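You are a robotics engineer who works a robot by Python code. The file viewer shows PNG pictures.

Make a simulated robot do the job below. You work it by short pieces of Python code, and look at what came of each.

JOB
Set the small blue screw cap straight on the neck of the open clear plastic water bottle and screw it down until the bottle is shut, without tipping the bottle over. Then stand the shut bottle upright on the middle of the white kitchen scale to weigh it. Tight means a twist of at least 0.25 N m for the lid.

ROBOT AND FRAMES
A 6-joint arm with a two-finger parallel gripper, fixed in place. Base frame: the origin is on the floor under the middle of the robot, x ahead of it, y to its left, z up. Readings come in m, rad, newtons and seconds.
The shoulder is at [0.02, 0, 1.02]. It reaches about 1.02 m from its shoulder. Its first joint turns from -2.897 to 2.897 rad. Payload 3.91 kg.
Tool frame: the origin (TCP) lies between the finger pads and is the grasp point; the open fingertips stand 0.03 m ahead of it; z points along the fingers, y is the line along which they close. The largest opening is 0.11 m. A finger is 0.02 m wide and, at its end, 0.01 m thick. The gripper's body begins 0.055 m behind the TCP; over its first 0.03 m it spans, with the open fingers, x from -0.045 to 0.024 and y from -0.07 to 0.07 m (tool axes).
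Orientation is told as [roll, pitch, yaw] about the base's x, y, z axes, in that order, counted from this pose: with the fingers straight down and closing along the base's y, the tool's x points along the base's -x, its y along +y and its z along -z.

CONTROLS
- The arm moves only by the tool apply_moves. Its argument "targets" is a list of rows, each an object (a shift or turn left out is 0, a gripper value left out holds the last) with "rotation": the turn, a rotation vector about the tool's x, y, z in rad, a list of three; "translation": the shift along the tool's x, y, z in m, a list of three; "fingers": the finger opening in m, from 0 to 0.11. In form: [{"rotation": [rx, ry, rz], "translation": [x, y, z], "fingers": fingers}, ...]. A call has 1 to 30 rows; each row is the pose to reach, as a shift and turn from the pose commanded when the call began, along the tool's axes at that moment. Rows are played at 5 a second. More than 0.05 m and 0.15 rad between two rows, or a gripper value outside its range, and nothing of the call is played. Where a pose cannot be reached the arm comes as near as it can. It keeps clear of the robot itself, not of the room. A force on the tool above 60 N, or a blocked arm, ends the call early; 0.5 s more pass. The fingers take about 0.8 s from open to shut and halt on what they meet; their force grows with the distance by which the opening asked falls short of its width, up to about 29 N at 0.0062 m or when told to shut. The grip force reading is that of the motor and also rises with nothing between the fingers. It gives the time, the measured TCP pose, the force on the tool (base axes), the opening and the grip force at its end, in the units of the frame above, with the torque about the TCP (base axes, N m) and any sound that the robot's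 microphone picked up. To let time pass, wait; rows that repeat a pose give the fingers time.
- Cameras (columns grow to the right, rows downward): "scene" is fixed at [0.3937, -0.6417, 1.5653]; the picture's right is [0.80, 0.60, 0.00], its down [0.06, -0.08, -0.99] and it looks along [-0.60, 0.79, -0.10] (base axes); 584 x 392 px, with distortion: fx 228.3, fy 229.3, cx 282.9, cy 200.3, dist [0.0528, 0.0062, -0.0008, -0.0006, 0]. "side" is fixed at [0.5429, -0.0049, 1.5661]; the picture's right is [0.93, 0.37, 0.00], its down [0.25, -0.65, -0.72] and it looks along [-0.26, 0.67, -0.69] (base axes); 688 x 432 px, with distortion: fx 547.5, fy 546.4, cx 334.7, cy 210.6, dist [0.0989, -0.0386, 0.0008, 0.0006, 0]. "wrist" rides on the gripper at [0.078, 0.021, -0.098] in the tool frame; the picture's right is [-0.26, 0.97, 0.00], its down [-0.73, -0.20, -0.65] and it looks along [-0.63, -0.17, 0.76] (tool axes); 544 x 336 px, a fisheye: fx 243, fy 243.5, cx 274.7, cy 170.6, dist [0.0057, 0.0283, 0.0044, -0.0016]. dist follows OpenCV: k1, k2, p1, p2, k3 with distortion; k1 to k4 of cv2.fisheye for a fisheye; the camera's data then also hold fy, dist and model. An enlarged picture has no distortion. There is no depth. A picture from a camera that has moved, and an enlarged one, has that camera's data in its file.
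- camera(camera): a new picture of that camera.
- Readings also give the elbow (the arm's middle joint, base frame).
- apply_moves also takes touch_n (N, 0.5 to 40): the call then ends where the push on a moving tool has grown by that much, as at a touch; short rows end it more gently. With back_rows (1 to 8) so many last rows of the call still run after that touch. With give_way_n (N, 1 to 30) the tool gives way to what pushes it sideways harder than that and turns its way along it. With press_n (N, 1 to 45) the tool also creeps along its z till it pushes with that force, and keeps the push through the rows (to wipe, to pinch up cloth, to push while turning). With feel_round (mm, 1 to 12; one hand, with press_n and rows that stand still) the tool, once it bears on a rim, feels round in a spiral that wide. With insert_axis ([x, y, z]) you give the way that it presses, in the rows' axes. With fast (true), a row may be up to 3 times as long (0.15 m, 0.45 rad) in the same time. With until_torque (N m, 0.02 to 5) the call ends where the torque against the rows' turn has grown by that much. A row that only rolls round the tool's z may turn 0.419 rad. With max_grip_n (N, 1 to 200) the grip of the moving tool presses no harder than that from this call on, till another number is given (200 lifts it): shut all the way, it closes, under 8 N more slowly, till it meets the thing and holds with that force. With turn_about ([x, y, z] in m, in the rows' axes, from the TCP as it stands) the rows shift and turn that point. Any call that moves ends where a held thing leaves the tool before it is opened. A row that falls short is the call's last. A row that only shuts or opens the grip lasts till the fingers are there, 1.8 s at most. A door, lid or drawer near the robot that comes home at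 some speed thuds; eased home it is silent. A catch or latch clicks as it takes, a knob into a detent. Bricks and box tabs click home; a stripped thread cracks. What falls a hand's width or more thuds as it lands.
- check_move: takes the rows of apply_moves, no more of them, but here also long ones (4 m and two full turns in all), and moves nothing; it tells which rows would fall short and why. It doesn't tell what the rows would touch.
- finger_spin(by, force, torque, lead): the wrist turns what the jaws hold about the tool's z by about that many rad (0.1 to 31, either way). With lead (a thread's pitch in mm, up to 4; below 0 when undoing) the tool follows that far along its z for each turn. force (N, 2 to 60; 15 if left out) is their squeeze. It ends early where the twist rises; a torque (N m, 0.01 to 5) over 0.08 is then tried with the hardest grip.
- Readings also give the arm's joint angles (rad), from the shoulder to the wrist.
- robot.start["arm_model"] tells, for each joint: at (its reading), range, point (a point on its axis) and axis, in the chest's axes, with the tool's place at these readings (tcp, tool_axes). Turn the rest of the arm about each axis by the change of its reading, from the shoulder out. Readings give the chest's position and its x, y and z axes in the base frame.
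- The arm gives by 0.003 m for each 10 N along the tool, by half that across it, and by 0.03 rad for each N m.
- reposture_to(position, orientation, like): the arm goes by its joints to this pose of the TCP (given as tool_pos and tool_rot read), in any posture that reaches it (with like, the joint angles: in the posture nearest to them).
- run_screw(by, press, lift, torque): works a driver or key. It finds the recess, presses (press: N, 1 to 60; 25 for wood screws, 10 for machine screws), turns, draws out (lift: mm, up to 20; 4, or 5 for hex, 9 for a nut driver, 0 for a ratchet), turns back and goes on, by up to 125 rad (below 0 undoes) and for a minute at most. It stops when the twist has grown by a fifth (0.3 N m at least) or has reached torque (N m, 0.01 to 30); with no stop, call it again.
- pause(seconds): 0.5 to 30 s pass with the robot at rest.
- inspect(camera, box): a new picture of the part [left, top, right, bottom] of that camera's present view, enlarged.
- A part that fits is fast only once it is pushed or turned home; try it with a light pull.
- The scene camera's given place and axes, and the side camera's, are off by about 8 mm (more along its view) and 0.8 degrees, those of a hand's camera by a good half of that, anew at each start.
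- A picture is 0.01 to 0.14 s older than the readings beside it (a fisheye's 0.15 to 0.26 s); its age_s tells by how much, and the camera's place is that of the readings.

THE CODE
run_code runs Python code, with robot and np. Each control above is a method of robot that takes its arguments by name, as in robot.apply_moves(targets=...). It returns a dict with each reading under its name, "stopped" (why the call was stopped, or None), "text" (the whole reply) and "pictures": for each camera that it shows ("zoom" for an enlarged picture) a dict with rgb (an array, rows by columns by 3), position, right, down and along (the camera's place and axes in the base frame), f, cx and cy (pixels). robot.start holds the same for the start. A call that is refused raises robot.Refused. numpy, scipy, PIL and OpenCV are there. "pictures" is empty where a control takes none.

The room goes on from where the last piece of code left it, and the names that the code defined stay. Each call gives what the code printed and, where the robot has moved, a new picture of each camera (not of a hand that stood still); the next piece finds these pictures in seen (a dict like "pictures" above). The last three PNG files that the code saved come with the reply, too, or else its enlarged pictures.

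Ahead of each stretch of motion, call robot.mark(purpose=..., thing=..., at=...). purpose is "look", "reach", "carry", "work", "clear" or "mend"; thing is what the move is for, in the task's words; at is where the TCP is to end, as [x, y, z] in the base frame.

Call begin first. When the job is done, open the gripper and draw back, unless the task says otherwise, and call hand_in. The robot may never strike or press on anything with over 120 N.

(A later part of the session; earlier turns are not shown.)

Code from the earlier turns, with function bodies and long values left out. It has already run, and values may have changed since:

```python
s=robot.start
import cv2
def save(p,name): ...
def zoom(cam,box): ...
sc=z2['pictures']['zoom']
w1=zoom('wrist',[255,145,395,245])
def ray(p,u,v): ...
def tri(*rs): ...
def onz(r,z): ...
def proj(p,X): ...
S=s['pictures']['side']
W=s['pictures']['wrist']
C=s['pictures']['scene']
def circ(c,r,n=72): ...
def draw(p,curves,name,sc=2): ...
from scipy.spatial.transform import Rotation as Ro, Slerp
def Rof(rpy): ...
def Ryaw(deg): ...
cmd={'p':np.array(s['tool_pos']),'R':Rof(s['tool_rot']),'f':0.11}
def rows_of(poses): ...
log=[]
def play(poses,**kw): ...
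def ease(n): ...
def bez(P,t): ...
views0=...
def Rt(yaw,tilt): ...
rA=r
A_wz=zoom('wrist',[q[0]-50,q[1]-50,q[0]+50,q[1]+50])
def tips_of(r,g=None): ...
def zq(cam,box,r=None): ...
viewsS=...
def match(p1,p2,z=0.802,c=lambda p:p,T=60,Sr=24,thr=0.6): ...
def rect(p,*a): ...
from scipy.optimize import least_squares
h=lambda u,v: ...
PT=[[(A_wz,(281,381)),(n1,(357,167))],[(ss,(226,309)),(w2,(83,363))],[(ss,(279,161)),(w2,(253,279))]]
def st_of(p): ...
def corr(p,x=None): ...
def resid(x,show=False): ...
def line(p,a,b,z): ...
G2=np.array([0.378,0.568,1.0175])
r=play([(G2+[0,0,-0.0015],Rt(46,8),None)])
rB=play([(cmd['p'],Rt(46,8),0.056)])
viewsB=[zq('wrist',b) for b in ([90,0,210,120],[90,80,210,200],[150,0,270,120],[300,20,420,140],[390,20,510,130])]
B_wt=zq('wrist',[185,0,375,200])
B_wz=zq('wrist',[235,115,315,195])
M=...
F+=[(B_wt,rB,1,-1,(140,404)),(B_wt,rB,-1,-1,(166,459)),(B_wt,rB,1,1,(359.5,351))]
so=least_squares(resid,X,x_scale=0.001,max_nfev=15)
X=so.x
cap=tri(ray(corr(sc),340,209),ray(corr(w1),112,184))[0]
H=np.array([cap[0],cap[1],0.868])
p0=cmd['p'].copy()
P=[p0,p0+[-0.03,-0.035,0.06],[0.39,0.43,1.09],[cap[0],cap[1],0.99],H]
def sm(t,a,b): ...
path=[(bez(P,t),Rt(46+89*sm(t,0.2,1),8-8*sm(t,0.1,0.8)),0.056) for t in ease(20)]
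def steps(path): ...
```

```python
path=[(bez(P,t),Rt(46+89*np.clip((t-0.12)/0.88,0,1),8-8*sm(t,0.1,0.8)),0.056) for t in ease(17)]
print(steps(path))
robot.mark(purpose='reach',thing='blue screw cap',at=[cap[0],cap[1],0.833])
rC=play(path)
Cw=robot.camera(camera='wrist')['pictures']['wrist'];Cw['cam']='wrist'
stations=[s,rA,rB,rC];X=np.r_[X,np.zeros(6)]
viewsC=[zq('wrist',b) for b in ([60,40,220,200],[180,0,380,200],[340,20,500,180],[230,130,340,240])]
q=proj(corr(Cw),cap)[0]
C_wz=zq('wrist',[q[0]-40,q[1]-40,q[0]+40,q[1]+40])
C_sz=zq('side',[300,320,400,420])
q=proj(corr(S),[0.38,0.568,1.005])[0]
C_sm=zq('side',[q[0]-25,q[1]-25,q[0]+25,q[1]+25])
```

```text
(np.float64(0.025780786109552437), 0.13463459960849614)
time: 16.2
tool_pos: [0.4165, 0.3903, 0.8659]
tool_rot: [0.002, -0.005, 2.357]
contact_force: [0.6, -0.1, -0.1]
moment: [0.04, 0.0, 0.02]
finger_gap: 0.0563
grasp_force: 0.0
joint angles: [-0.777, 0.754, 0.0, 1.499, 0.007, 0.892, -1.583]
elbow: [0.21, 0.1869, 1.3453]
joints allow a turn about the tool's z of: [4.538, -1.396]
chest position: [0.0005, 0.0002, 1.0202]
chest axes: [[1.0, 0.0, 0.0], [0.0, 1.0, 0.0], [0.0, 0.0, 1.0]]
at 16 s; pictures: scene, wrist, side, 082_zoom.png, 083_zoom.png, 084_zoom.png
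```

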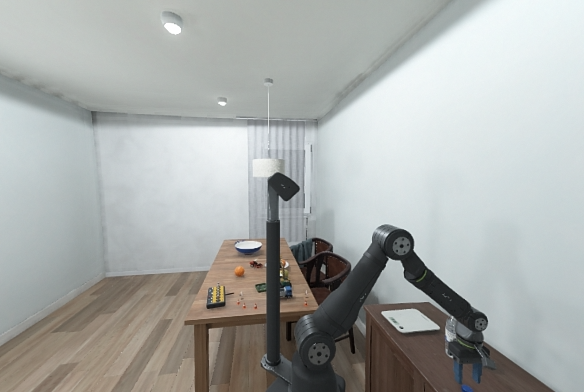

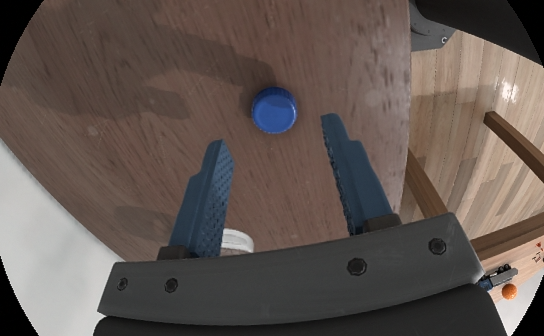

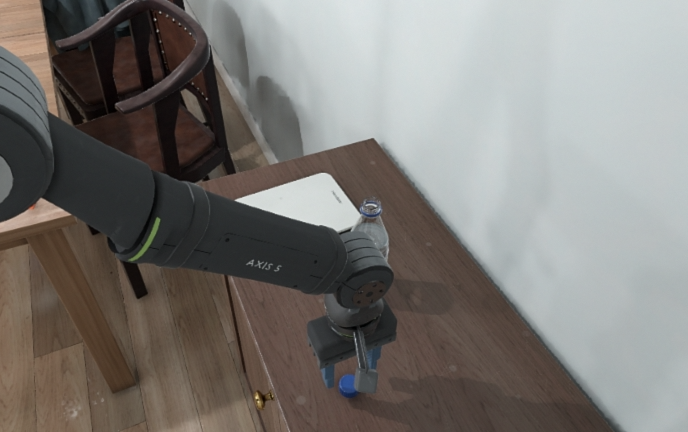

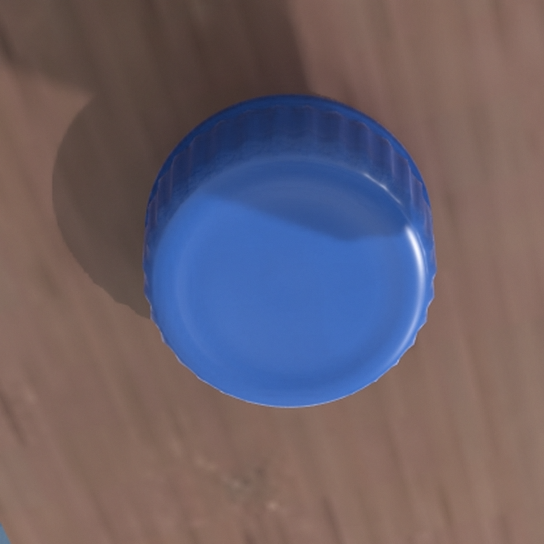

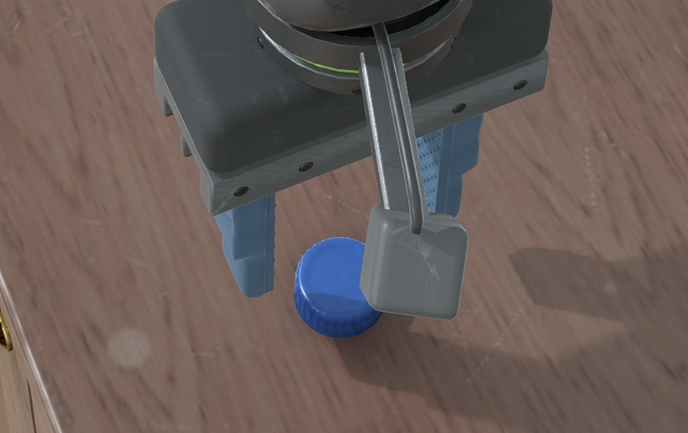

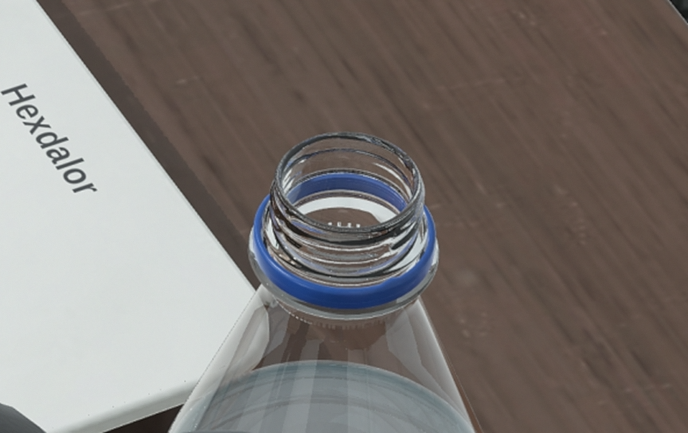

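```python
k=len(M)
for p1 in viewsC:
    for p2 in viewsS+views0+viewsB: M+=match(p1,p2,z=0.8005,c=corr,thr=0.7)
print(len(M)-k)
PT+=[[(B_wz,(273,384)),(C_sm,(349,182))]]
so=least_squares(resid,X,x_scale=0.001,max_nfev=12);X=so.x;resid(X,True);print(X)
print('mouth',tri(ray(corr(B_wz),273,384),ray(corr(C_sm),349,182)))
def bluemask(p):
    im=p['rgb'].astype(float);m=((im[...,2]>im[...,0]*1.25)&(im[...,2]>im[...,1]*1.4)).astype(np.uint8)
    m=cv2.morphologyEx(m,cv2.MORPH_CLOSE,np.ones((5,5)))
    cs,_=cv2.findContours(m,cv2.RETR_EXTERNAL,cv2.CHAIN_APPROX_NONE);return max(cs,key=cv2.contourArea)[::4,0].astype(float)
def capfit(ps,x0):
    cs=[bluemask(p) for p in ps];cp=[corr(p) for p in ps]
    def f(x):
        o=[]
        for c,p in zip(cs,cp):
            pts=np.vstack([circ([x[0],x[1],x[2]],x[4]),circ([x[0],x[1],x[3]-0.001],x[4]),circ([x[0],x[1],x[3]],x[4]-0.001)])
            hull=cv2.convexHull(proj(p,pts).astype(np.float32))
            o+=[cv2.pointPolygonTest(hull,(float(u),float(v)),True) for u,v in c]
        return np.array(o)
    so=least_squares(lambda y:f(x0+(y-1)*0.001),np.ones(5),diff_step=1e-2,loss='soft_l1');return x0+(so.x-1)*0.001,np.std(so.fun)
cf=capfit([C_wz,sc,views0[0]],np.array([0.4176,0.3903,0.8005,0.812,0.015]));print(cf)
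x=cf[0];draw(corr(C_wz),[circ([x[0],x[1],x[2]],x[4]),circ([x[0],x[1],x[3]],x[4]-0.001)],'a.png')
```

```text
56
med [0.0611 0.0921] F [1.9 2.  1.4 0.5 0.7 1.8 1.8 0.6 0.8 1.6 1.3 1.8] P [ 1.4 -1.4  0.6 -0.2]
[-0.0014 -0.0042  0.0056 -0.0015  0.0064  0.0069  0.002  -0.0008  0.0024 -0.0005  0.0015 -0.0075  0.8014 -0.0003  0.001  -0.0005  0.0012  0.0002
  0.0001  0.0008 -0.0007  0.0016 -0.0007  0.001  -0.0007 -0.001   0.0005 -0.0002  0.0004 -0.0005 -0.0014  0.0004  0.0009  0.0007  0.0012 -0.0002
  0.0018  0.0015 -0.0003 -0.0021]
mouth (array([0.3797, 0.5677, 1.0133]), [0.0, 0.0])
(array([0.4175, 0.3897, 0.8003, 0.8121, 0.0155]), np.float64(1.8084458702817354))
at 16 s; pictures: a.png
```

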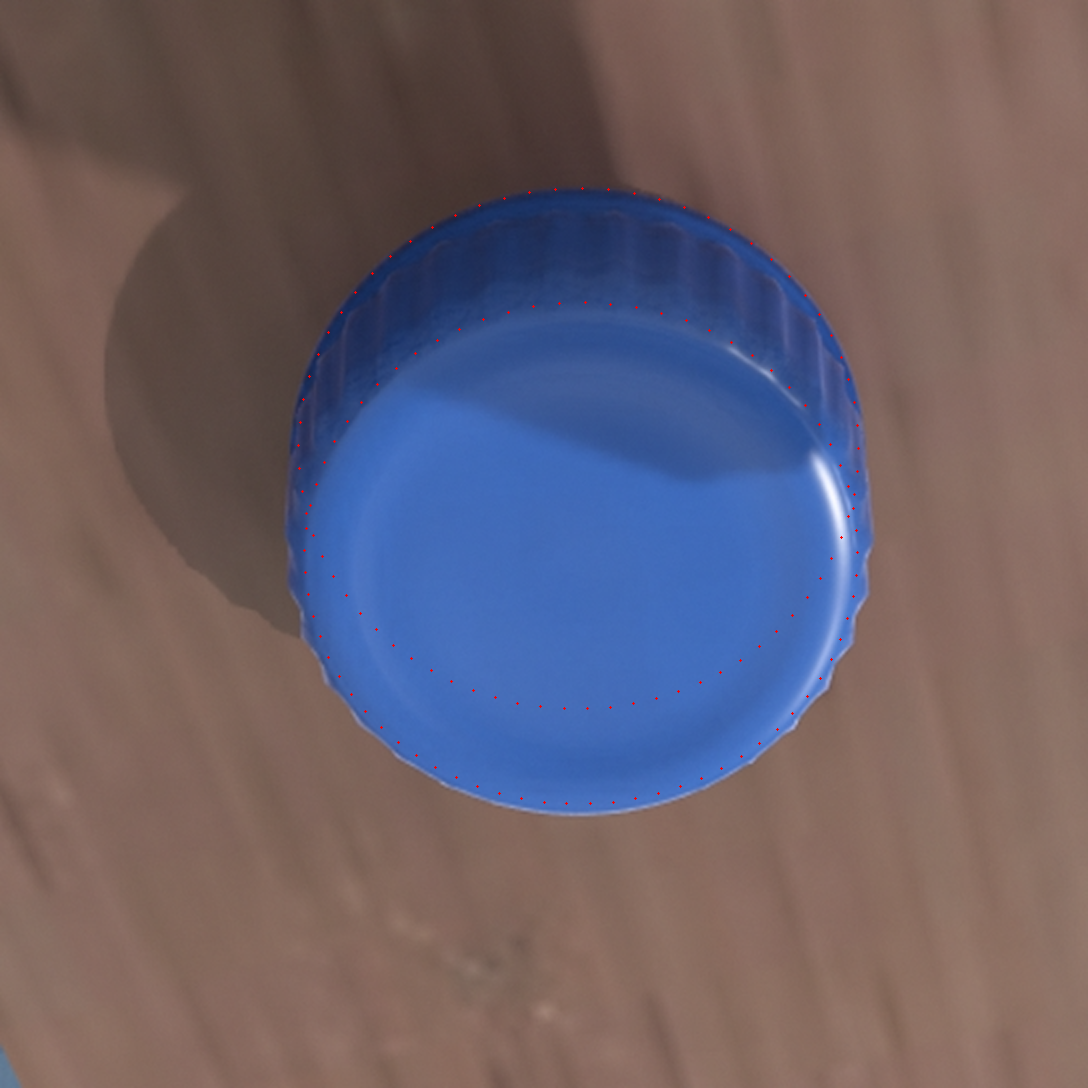

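```python
cmd['p']=np.array([0.4174,0.3902,0.8672])
Gc=np.array([0.4174,0.3899,0.832])
r=play([(cmd['p']+(Gc-cmd['p'])*t,Ryaw(135),0.056-0.012*t) for t in (0.4,0.72,0.92,1)])
if abs(r['contact_force'][2])<3:
    rD=play([(Gc,Ryaw(135),0.0)],max_grip_n=200)
D_wz=zq('wrist',[220,80,330,190])
D_sz=zq('side',[310,345,390,425])
```

```text
time: 17.3
tool_pos: [0.4173, 0.3912, 0.8335]
tool_rot: [0.002, -0.005, 2.357]
contact_force: [0.6, 0.5, -0.2]
moment: [-0.03, -0.04, 0.0]
finger_gap: 0.045
grasp_force: 0.0
joint angles: [-0.777, 0.812, 0.0, 1.506, 0.007, 0.827, -1.583]
elbow: [0.2206, 0.1997, 1.3345]
joints allow a turn about the tool's z of: [4.538, -1.396]
chest position: [0.0005, 0.0002, 1.0202]
chest axes: [[1.0, 0.0, 0.0], [0.0, 1.0, 0.0], [0.0, 0.0, 1.0]]
time: 18.3
tool_pos: [0.4174, 0.3913, 0.8337]
tool_rot: [0.002, -0.005, 2.357]
contact_force: [-0.1, 0.5, -0.3]
mean force: [0.12, 0.1, -0.1]
moment: [0.02, 0.03, 0.01]
finger_gap: 0.0303
grasp_force: 29.1
joint angles: [-0.777, 0.81, 0.0, 1.506, 0.007, 0.827, -1.583]
elbow: [0.2206, 0.1997, 1.3345]
joints allow a turn about the tool's z of: [4.538, -1.396]
chest position: [0.0005, 0.0002, 1.0202]
chest axes: [[1.0, 0.0, 0.0], [0.0, 1.0, 0.0], [0.0, 0.0, 1.0]]
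at 18 s; pictures: scene, wrist, side, 088_zoom.png, 089_zoom.png
```

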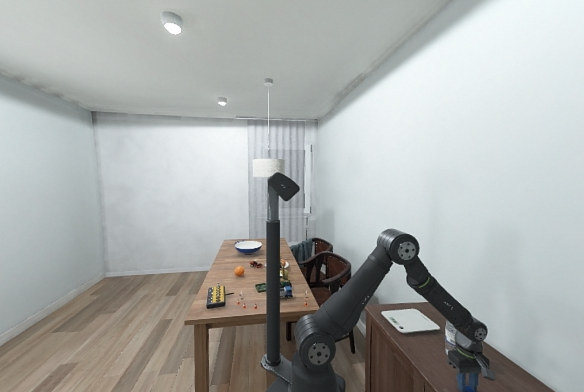

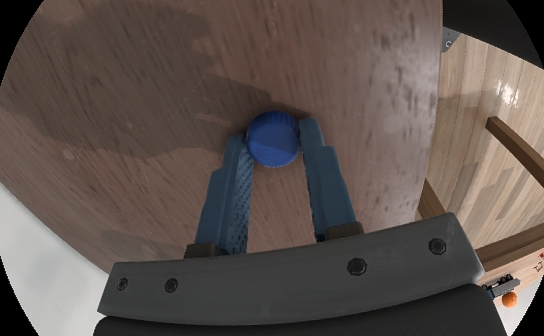

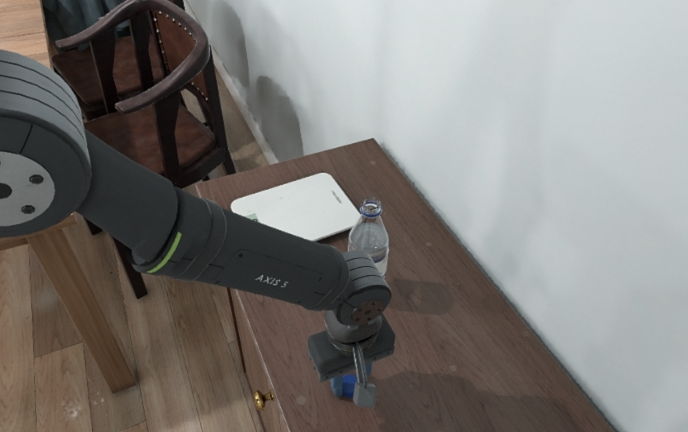

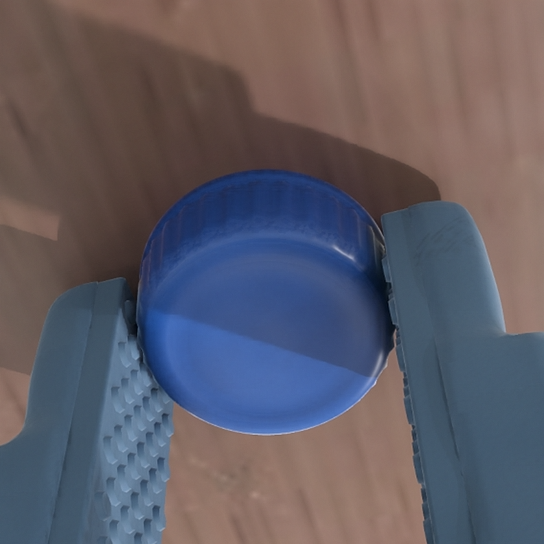

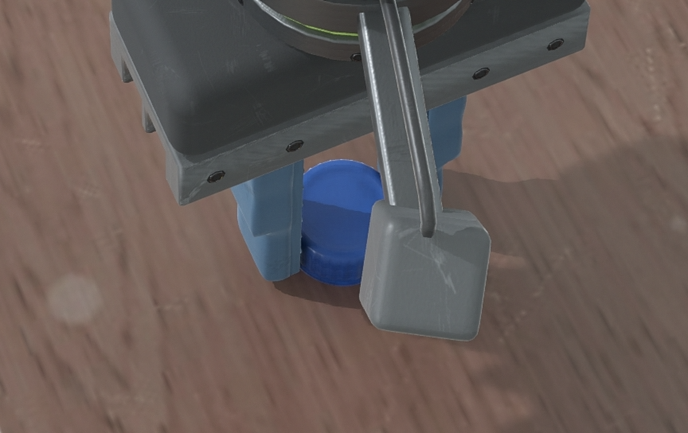

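```python
def toolcam(p,r):
    # wrist picture with its calibrated pose in the tool frame
    q=dict(p);Rt_=Rof(s['tool_rot'])
    q['position']=TC['position'];q['right']=TC['right'];q['down']=TC['down'];q['along']=TC['along'];return q
acc=[]
for p,r_ in ((W,s),(A_wz,rA),(B_wz,rB),(C_wz,rC),(D_wz,rD)):
    R_=Rof(r_['tool_rot']);q=corr(p,X[:16])
    acc.append([R_.T@(q['position']-r_['tool_pos']),R_.T@q['right'],R_.T@q['down'],R_.T@q['along']])
acc=np.array(acc);print(acc[:,0],acc[:,3]);TC=dict(zip(('position','right','down','along'),acc.mean(0)))
def cap_in_tool(p):
    c=bluemask(p);q=toolcam(p,None)
    def f(x):
        pts=np.vstack([circ([x[0],x[1],x[2]],0.0155),circ([x[0],x[1],x[2]-0.0108],0.0155),circ([x[0],x[1],x[2]-0.0118],0.0145)])
        hull=cv2.convexHull(proj(q,pts).astype(np.float32))
        return np.array([cv2.pointPolygonTest(hull,(float(u),float(v)),True) for u,v in c])
    x0=np.array([0,0,0.033]);so=least_squares(lambda y:f(x0+(y-1)*0.001),np.ones(3),diff_step=1e-2,loss='soft_l1');return x0+(so.x-1)*0.001,np.median(abs(so.fun))
print('cap in tool',cap_in_tool(D_wz))
Hm=np.array([0.3797,0.5677,1.058])
P=[Gc,Gc+[0,0,0.16],[0.41,0.43,1.11],Hm+[0.005,-0.03,0.045],Hm]
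path=[(bez(P,t),Ryaw(135+85*t),None) for t in ease(16)]
print(steps(path),robot.check_move(targets=rows_of(path))['text'])
robot.mark(purpose='carry',thing='blue screw cap',at=[0.3797,0.5677,1.04])
rE=play(path)
E_wz=zq('wrist',[220,70,330,180]);print('cap in tool',cap_in_tool(E_wz))
q=proj(corr(S),[0.38,0.568,1.015])[0]
E_sz=zq('side',[q[0]-30,q[1]-30,q[0]+30,q[1]+30])
q=proj(C,[0.38,0.568,1.015])[0]
E_cz=zq('scene',[q[0]-15,q[1]-15,q[0]+20,q[1]+15])
```

```text
[[ 0.0795  0.0197 -0.0901]
 [ 0.0795  0.0178 -0.0902]
 [ 0.078   0.0213 -0.0914]
 [ 0.0758  0.0191 -0.0912]
 [ 0.0758  0.0211 -0.0886]] [[-0.6355 -0.1647  0.7544]
 [-0.6386 -0.1628  0.7521]
 [-0.6366 -0.1625  0.7538]
 [-0.6365 -0.1629  0.7539]
 [-0.6364 -0.1625  0.754 ]]
cap in tool (array([ 0.0024, -0.0001,  0.0314]), np.float64(1.5876788344665145))
(np.float64(0.03407218762157718), 0.1187158879876944) every row is in reach
time: 22.0
tool_pos: [0.3785, 0.5678, 1.0596]
tool_rot: [0.001, 0.003, -2.445]
contact_force: [0.3, 0.7, 0.5]
moment: [-0.02, -0.01, 0.0]
finger_gap: 0.0303
grasp_force: 29.1
joint angles: [-1.009, 0.787, 0.0, 0.892, -0.002, 1.457, -2.829]
elbow: [0.1676, 0.2368, 1.3376]
joints allow a turn about the tool's z of: [5.76, -0.175]
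chest position: [0.0005, 0.0002, 1.0202]
chest axes: [[1.0, 0.0, 0.0], [0.0, 1.0, 0.0], [0.0, 0.0, 1.0]]
cap in tool (array([0.0149, 0.0039, 0.0172]), np.float64(12.463059683111188))
at 22 s; pictures: scene, wrist, side, 093_zoom.png, 094_zoom.png, 095_zoom.png
```

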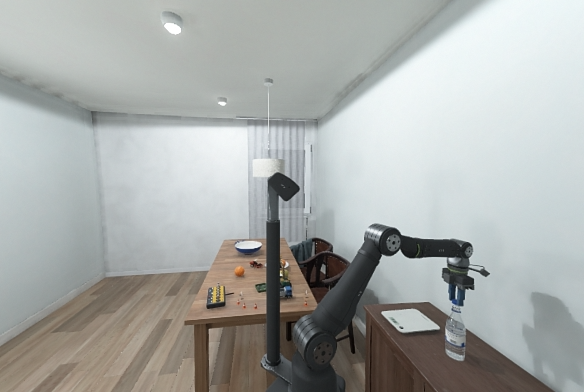

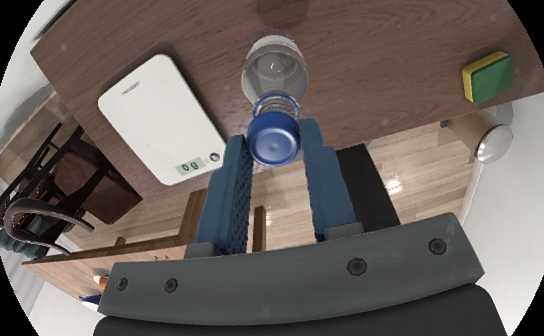

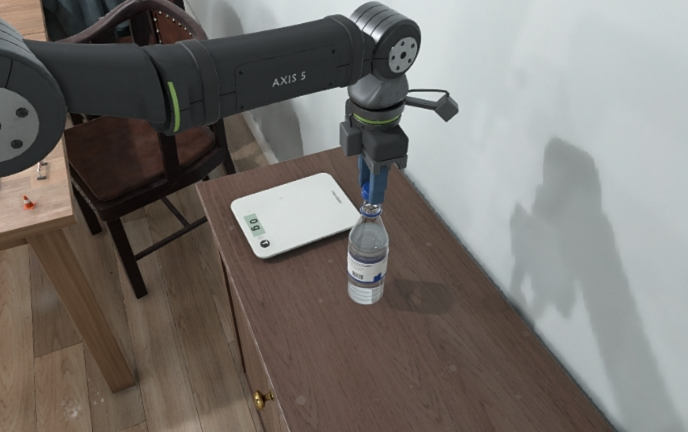

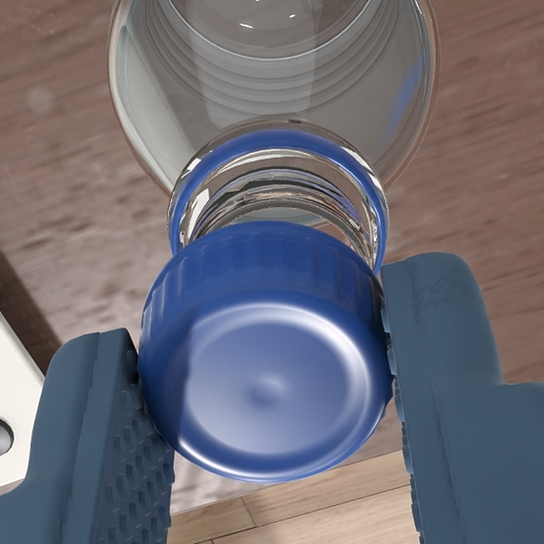

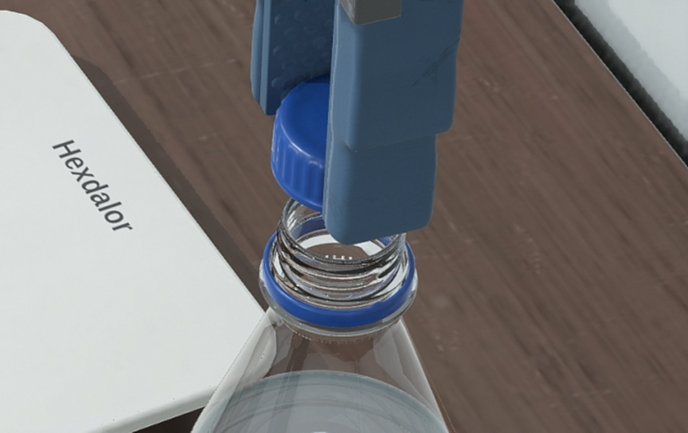

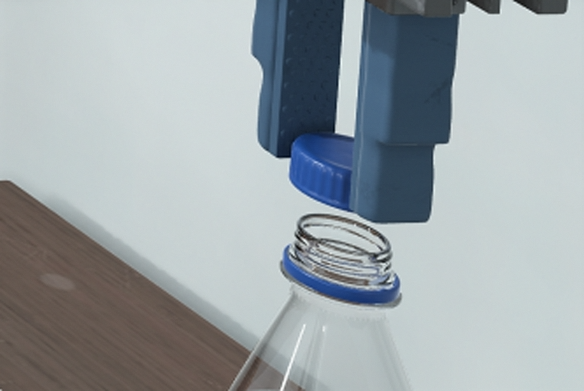

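```python
def hullres(p,pts,uv):
    hull=cv2.convexHull(proj(p,pts).astype(np.float32))
    return np.array([cv2.pointPolygonTest(hull,(float(u),float(v)),True) for u,v in uv])
def capm(x,sg=1): return np.vstack([circ(x,0.0155,120),circ([x[0],x[1],x[2]+sg*0.0108],0.0155,120),circ([x[0],x[1],x[2]+sg*0.0118],0.0145,120)])
def fit(f,x0):
    x0=np.array(x0,float);so=least_squares(lambda y:f(x0+(y-1)*0.001),np.ones(len(x0)),diff_step=1e-2,loss='soft_l1');return x0+(so.x-1)*0.001,np.abs(so.fun).mean()
qs=corr(E_sz);qw=toolcam(E_wz,None)
fl_s=[(259.5,277),(263,298),(280,320),(305,333),(337,338.5),(370,333),(398,318),(414,297),(418,278)]
cp_s=[(272,160),(274,130),(283,101),(300,85),(277,180),(290,196),(305,206),(321,212)]
fl_w=[(167,215),(175,180),(200,145),(235,122),(278,114),(320,123),(355,147),(380,183),(389,218)]
cp_w=[(255,221),(210,231),(170,259),(147,297),(300,225),(345,244),(373,272),(256,482),(210,474),(180,456),(310,473),(355,449),(380,422)]
ns=fit(lambda x:hullres(qs,circ([x[0],x[1],0.997],x[2],120),fl_s),[0.38,0.568,0.0165]);print('neck side',ns)
for z in (1.025,1.0265,1.028): print('cap side',z,fit(lambda x:hullres(qs,capm([x[0],x[1],z]),cp_s),[0.38,0.568]))
for z in (0.032,0.033,0.034): print('cap wrist',z,fit(lambda x:hullres(qw,capm([x[0],x[1],z],-1),cp_w),[0,0]))
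for z in (0.061,0.0625,0.064): print('neck wrist',z,fit(lambda x:hullres(qw,circ([x[0],x[1],z],x[2],120),fl_w),[0,0,0.0165]))
E_wb=zq('wrist',[225,25,325,125])
fl_c=[(280,268),(290,284),(320,301),(360,310),(390,308),(402,296)]
cp_c=[(289,175),(291,145),(300,136),(320,133),(298,187),(320,201),(350,211)]
nc=fit(lambda x:hullres(E_cz,circ([x[0],0.5677,x[1]],0.0165,120),fl_c),[0.4,0.997]);print('neck scene',nc)
print('cap scene',fit(lambda x:hullres(E_cz,capm([x[0],0.5677,x[1]]),cp_c),[nc[0][0],nc[0][1]+0.03]))
```

```text
neck side (array([0.3798, 0.5668, 0.0163]), np.float64(1.0861471365220845))
cap side 1.025 (array([0.3788, 0.5724]), np.float64(0.28544969083228555))
cap side 1.0265 (array([0.3793, 0.5709]), np.float64(0.27943264753445163))
cap side 1.028 (array([0.3798, 0.5693]), np.float64(0.2778800123463357))
cap wrist 0.032 (array([0.0021, 0.0001]), np.float64(2.2535403906565277))
cap wrist 0.033 (array([0.0015, 0.    ]), np.float64(3.2303078254441))
cap wrist 0.034 (array([ 0.001 , -0.0001]), np.float64(4.195029830381557))
neck wrist 0.061 (array([0.002 , 0.002 , 0.0162]), np.float64(0.892851273966547))
neck wrist 0.0625 (array([0.0012, 0.0018, 0.0164]), np.float64(0.8932204199107984))
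neck wrist 0.064 (array([0.0005, 0.0017, 0.0165]), np.float64(0.8934774254039186))
neck scene (array([0.4023, 0.9925]), np.float64(1.0498083530955833))
cap scene (array([0.402 , 1.0251]), np.float64(0.2664977124480356))
at 22 s; pictures: 097_zoom.png
```

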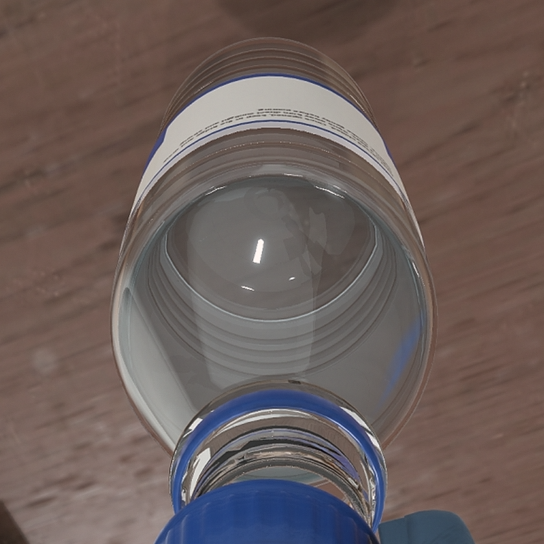

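```python
p0=cmd['p'].copy()
path=[(p0+[0,-0.0018,-0.007],Ryaw(220),None)]+[(p0+[0,-0.0018,-d],Ryaw(220),None) for d in (0.012,0.016,0.019,0.021,0.023,0.025,0.027,0.029)]
rF=play(path,touch_n=3)
F_wz=zq('wrist',[220,70,330,180])
q=proj(corr(S),[0.38,0.568,1.015])[0];boxS=[q[0]-30,q[1]-30,q[0]+30,q[1]+30]
F_sz=zq('side',boxS)
q=proj(C,[0.38,0.568,1.015])[0];boxC=[q[0]-15,q[1]-15,q[0]+20,q[1]+15]
F_cz=zq('scene',boxC)
```

```text
time: 23.8
tool_pos: [0.3784, 0.5668, 1.0391]
tool_rot: [0.001, 0.003, -2.447]
contact_force: [0.2, 0.4, -0.2]
moment: [-0.03, -0.02, 0.0]
finger_gap: 0.0303
grasp_force: 28.9
joint angles: [-1.005, 0.796, 0.0, 0.93, 0.0, 1.412, -2.831]
elbow: [0.1709, 0.235, 1.3344]
joints allow a turn about the tool's z of: [5.76, -0.175]
chest position: [0.0005, 0.0002, 1.0202]
chest axes: [[1.0, 0.0, 0.0], [0.0, 1.0, 0.0], [0.0, 0.0, 1.0]]
stopped in row 6: the force on the tool changed by as much as was asked; the commanded pose now lies on the row's line, as far along as the tool got
at 24 s; pictures: scene, wrist, side, 099_zoom.png, 100_zoom.png, 101_zoom.png
```

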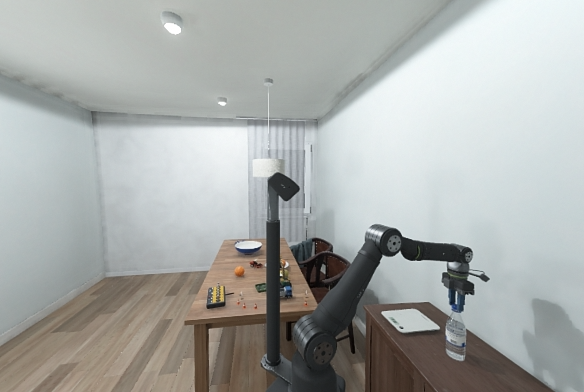

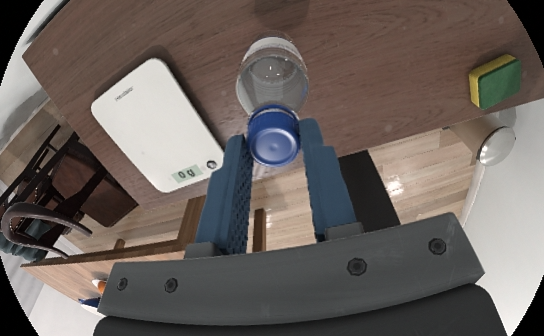

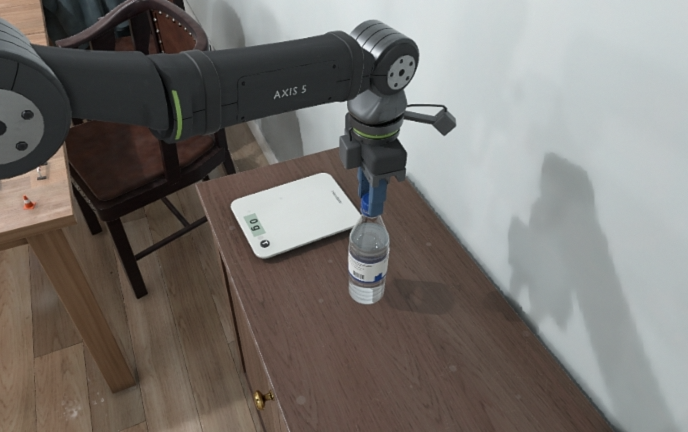

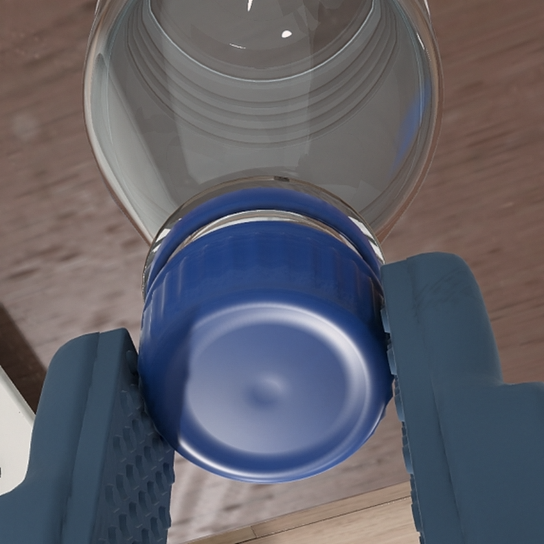

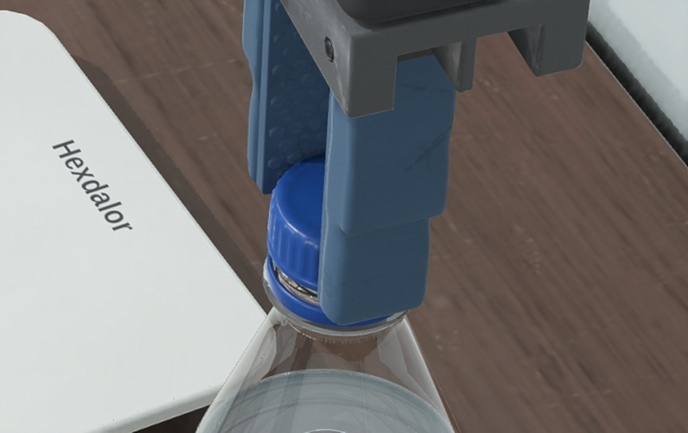

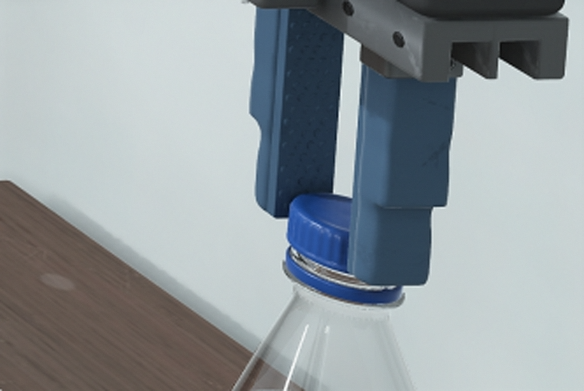

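```python
boxB=[320,200,420,310]
lab0=zq('side',boxB)
robot.mark(purpose='work',thing='blue screw cap',at=[0.3795,0.5675,1.036])
def turn(angles,shift=(0,0,0),about=(0.0015,0,0),**kw):
    rows=[{'rotation':[0,0,float(a)],'translation':list(map(float,shift))} for a in angles]
    r=robot.apply_moves(targets=rows,turn_about=list(about),**kw);log.append(r);print(r['text']);return r
sh=Ryaw(220).T@np.array([-0.0005,-0.0002,0])
r=turn([0.1,0.35,0.7,1.05,1.4,1.75,2.1,2.4],shift=sh,press_n=10,until_torque=0.2)
lab1=zq('side',boxB);a_=zq('scene',boxC)
save(np.hstack([lab0['rgb'][:,200:480],lab1['rgb'][:,200:480]]),'a.png');save(a_,'b.png');save(zq('wrist',[220,70,330,180]),'c.png')
```

```text
time: 25.9
tool_pos: [0.3804, 0.5686, 1.0388]
tool_rot: [-0.007, -0.011, 1.44]
contact_force: [1.0, 0.9, 9.9]
moment: [0.1, -0.16, 0.02]
finger_gap: 0.0303
grasp_force: 28.6
joint angles: [-1.007, 0.799, 0.0, 0.927, -0.002, 1.403, -0.433]
elbow: [0.1656, 0.2377, 1.3343]
joints allow a turn about the tool's z of: [3.316, -2.443]
chest position: [0.0004, 0.0001, 1.0202]
chest axes: [[1.0, 0.0, 0.0001], [0.0, 1.0, 0.0002], [-0.0001, -0.0002, 1.0]]
at 26 s; pictures: scene, wrist, side, a.png, b.png, c.png
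```

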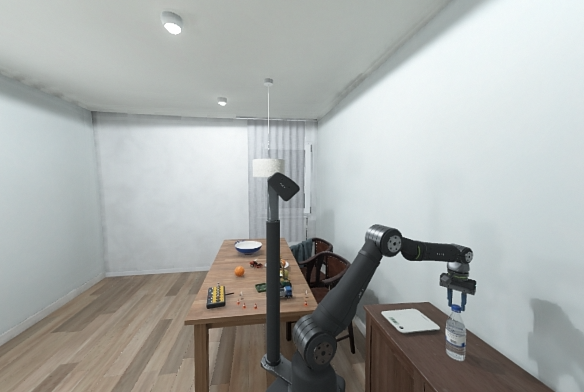

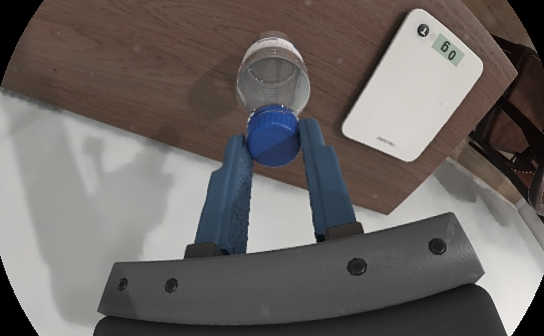

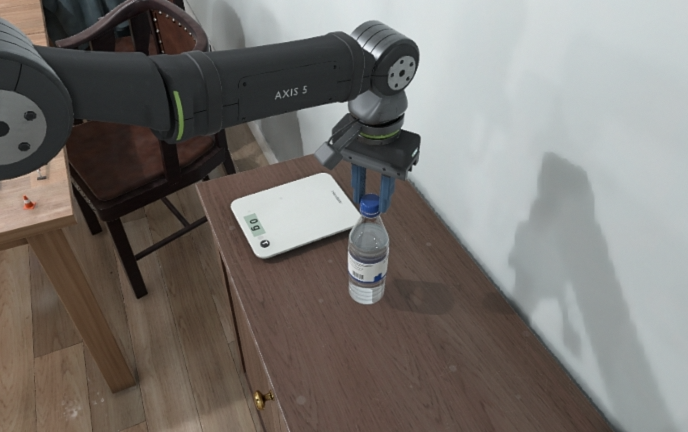

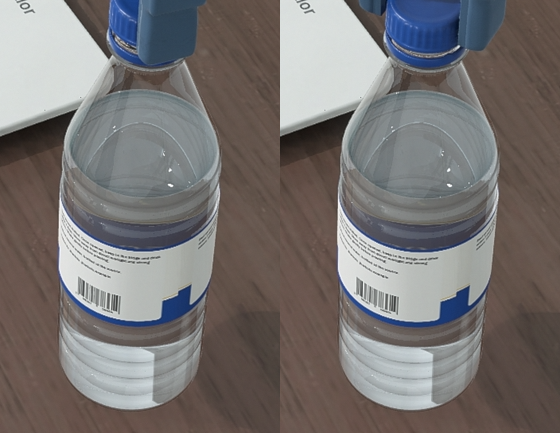

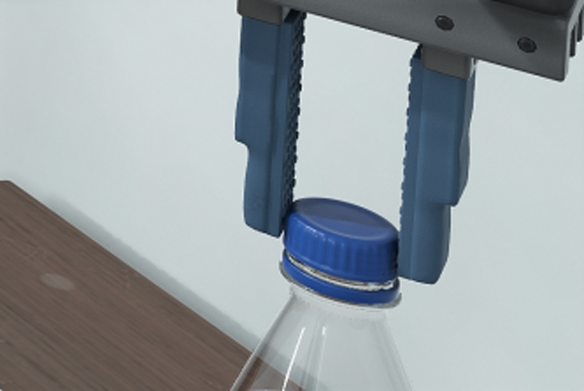

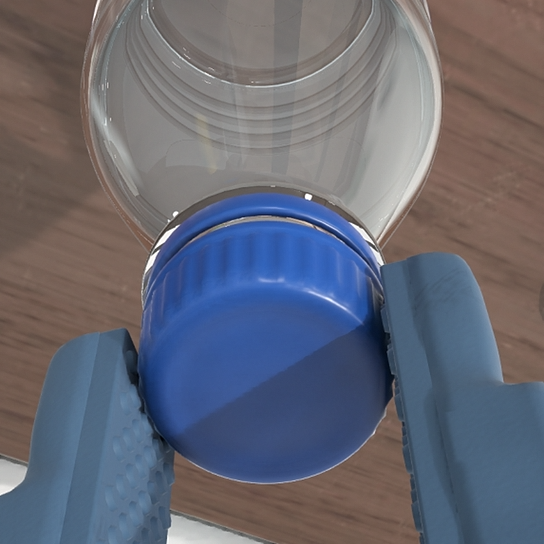

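```python
r=turn([0.15,0.45,0.8,1.15,1.5,1.85,2.2,2.5,2.8,3.05,3.25],press_n=20,until_torque=0.32)
def look():
    global lab1
    lab2=zq('side',boxB);a_=zq('scene',boxC)
    save(np.hstack([lab0['rgb'][:,200:480],lab1['rgb'][:,200:480],lab2['rgb'][:,200:480]]),'a.png');save(a_,'b.png');save(zq('wrist',[220,70,330,180]),'c.png');lab1=lab2
look()
```

```text
time: 28.6
tool_pos: [0.3805, 0.566, 1.0367]
tool_rot: [0.002, 0.007, -1.804]
contact_force: [1.0, -0.8, 21.0]
moment: [0.06, 0.04, 0.17]
finger_gap: 0.0303
grasp_force: 29.2
joint angles: [-1.004, 0.798, 0.0, 0.935, 0.0, 1.401, 2.81]
elbow: [0.1675, 0.2369, 1.3355]
joints allow a turn about the tool's z of: [0.175, -5.76]
chest position: [0.0002, -0.0002, 1.0202]
chest axes: [[1.0, 0.0, 0.0003], [0.0, 1.0, 0.0004], [-0.0003, -0.0004, 1.0]]
at 29 s; pictures: scene, wrist, side, a.png, b.png, c.png
```

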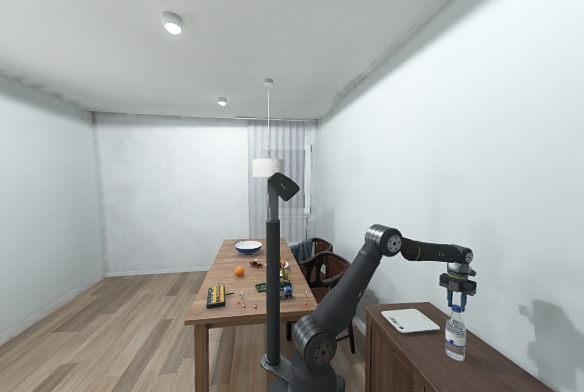

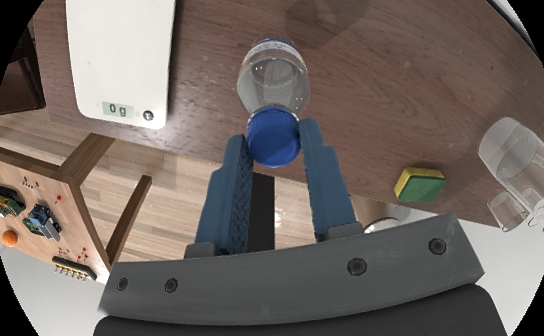

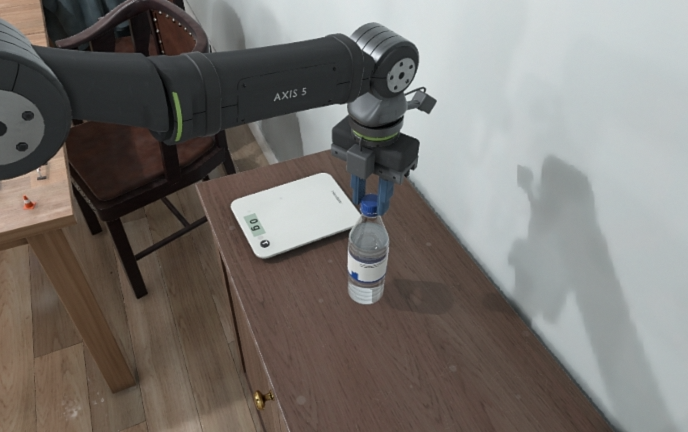

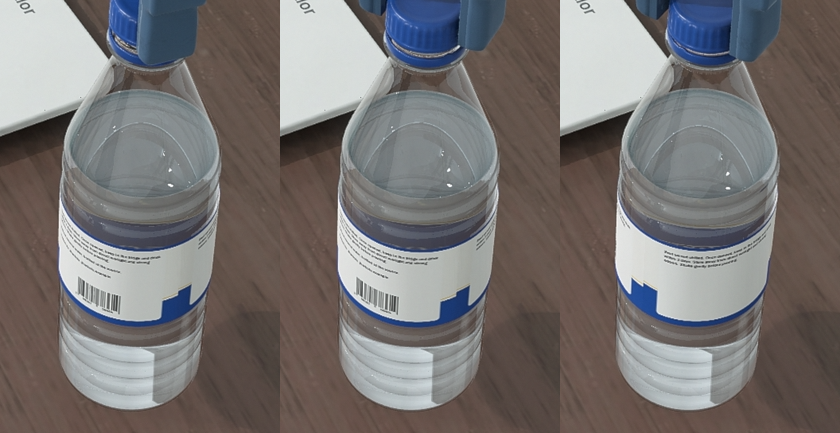

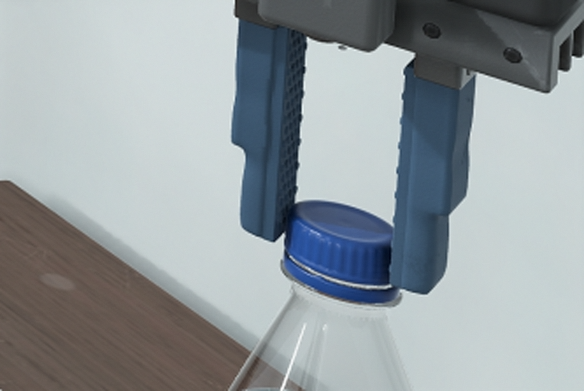

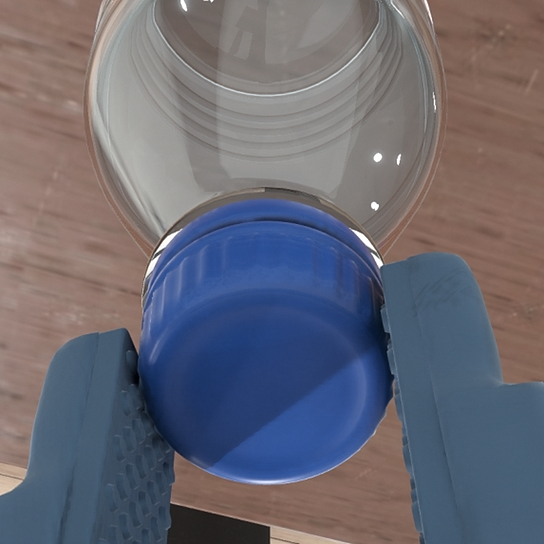

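```python
r=turn([0,0,0.01,0.05,0.09,0.13,0.16],press_n=40,until_torque=0.3)
look()
print([robot.camera(camera='scene').get('moment') for i in range(3)])
```

```text
time: 30.6
tool_pos: [0.3801, 0.5662, 1.0363]
tool_rot: [0.0, 0.016, -1.957]
contact_force: [-0.6, -3.3, 39.7]
moment: [0.1, -0.02, 0.26]
finger_gap: 0.0303
grasp_force: 29.2
joint angles: [-1.005, 0.794, 0.0, 0.941, 0.002, 1.391, 2.962]
elbow: [0.1718, 0.2337, 1.337]
joints allow a turn about the tool's z of: [0.0, -5.934]
chest position: [0.0001, -0.0007, 1.0199]
chest axes: [[1.0, 0.0, 0.0005], [0.0, 1.0, 0.0008], [-0.0005, -0.0008, 1.0]]
[None, None, None]
at 31 s; pictures: scene, wrist, side, a.png, b.png, c.png
```

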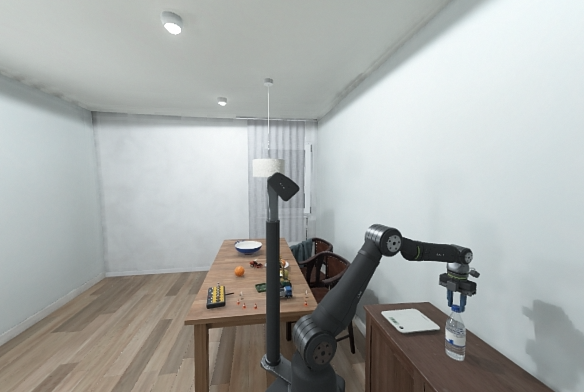

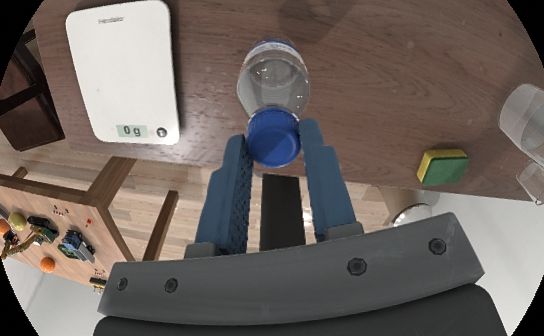

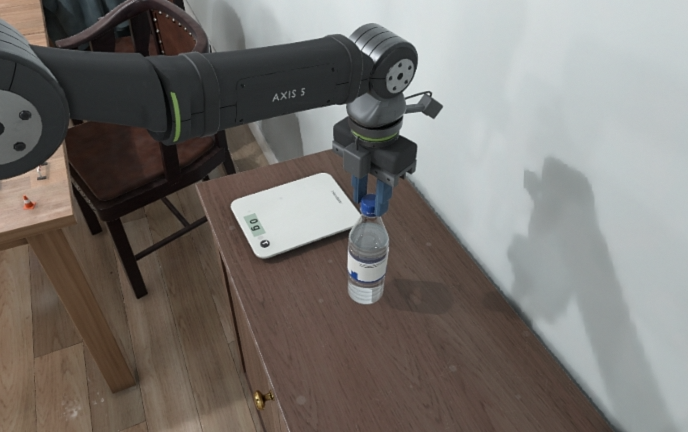

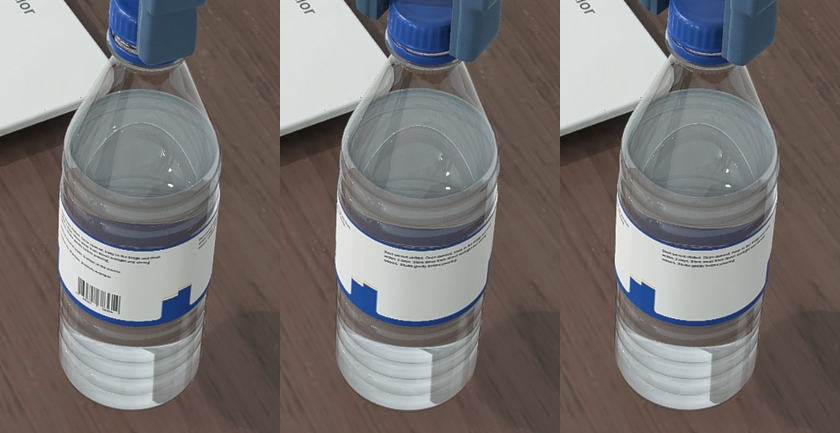

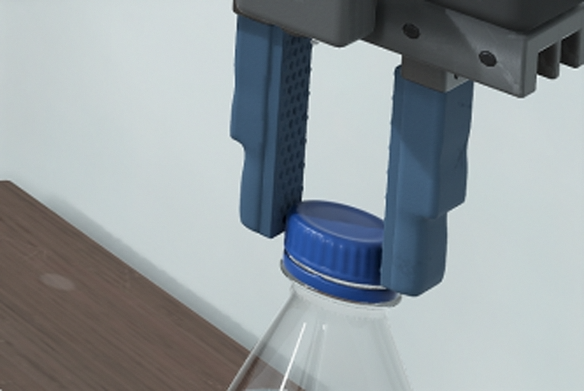

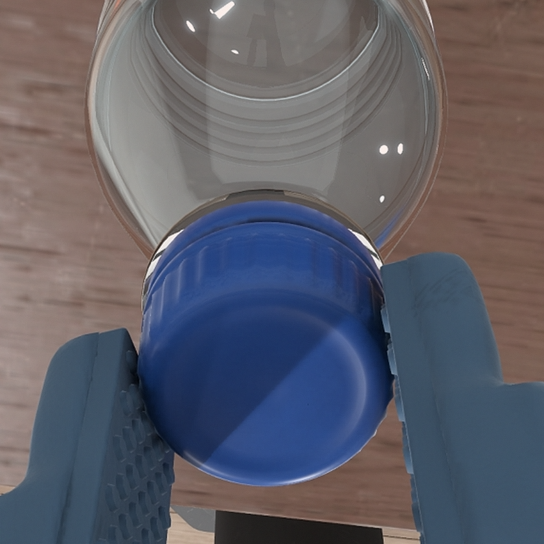

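```python
def raw(rows,**kw):
    r=robot.apply_moves(targets=rows,**kw);log.append(r);print(r['text']);return r
r=raw([{'translation':[0,0,-0.006],'rotation':[0,0,-0.005]},{'translation':[0,0,-0.0115],'rotation':[0,0,-0.01]}])
if -4<r['contact_force'][2]<10:
    dz=float(np.clip(0.002-r['contact_force'][2]*0.00031+(r['tool_pos'][2]-1.0368),-0.002,0.004));print(dz)
    rows=[{'fingers':0.042}]+[{'rotation':[0,0,-a],'translation':[0.0015*a/1.5,0,dz*a/1.5],'fingers':0.042} for a in (0.14,0.28)]
    rows=[{'fingers':0.042},{'rotation':[0,0,-0.14],'translation':[0.0015,0,dz]}]+[{'rotation':[0,0,-a],'translation':[0.0015,0,dz]} for a in (0.5,0.9,1.25,1.45)]
    r=raw(rows)
look()
G_wz=zq('wrist',[220,70,330,180])
```

```text
time: 31.2
tool_pos: [0.3788, 0.5653, 1.0362]
tool_rot: [-0.001, 0.016, -1.96]
contact_force: [0.7, 0.3, 17.3]
moment: [0.04, -0.05, 0.01]
finger_gap: 0.0303
grasp_force: 29.4
joint angles: [-1.004, 0.791, 0.0, 0.946, 0.003, 1.389, 2.964]
elbow: [0.1689, 0.232, 1.3381]
joints allow a turn about the tool's z of: [0.0, -5.934]
chest position: [0.0004, -0.0003, 1.0199]
chest axes: [[1.0, 0.0, 0.0002], [0.0, 1.0, 0.0004], [-0.0002, -0.0004, 1.0]]
at 31 s; pictures: scene, wrist, side, a.png, b.png, c.png
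```

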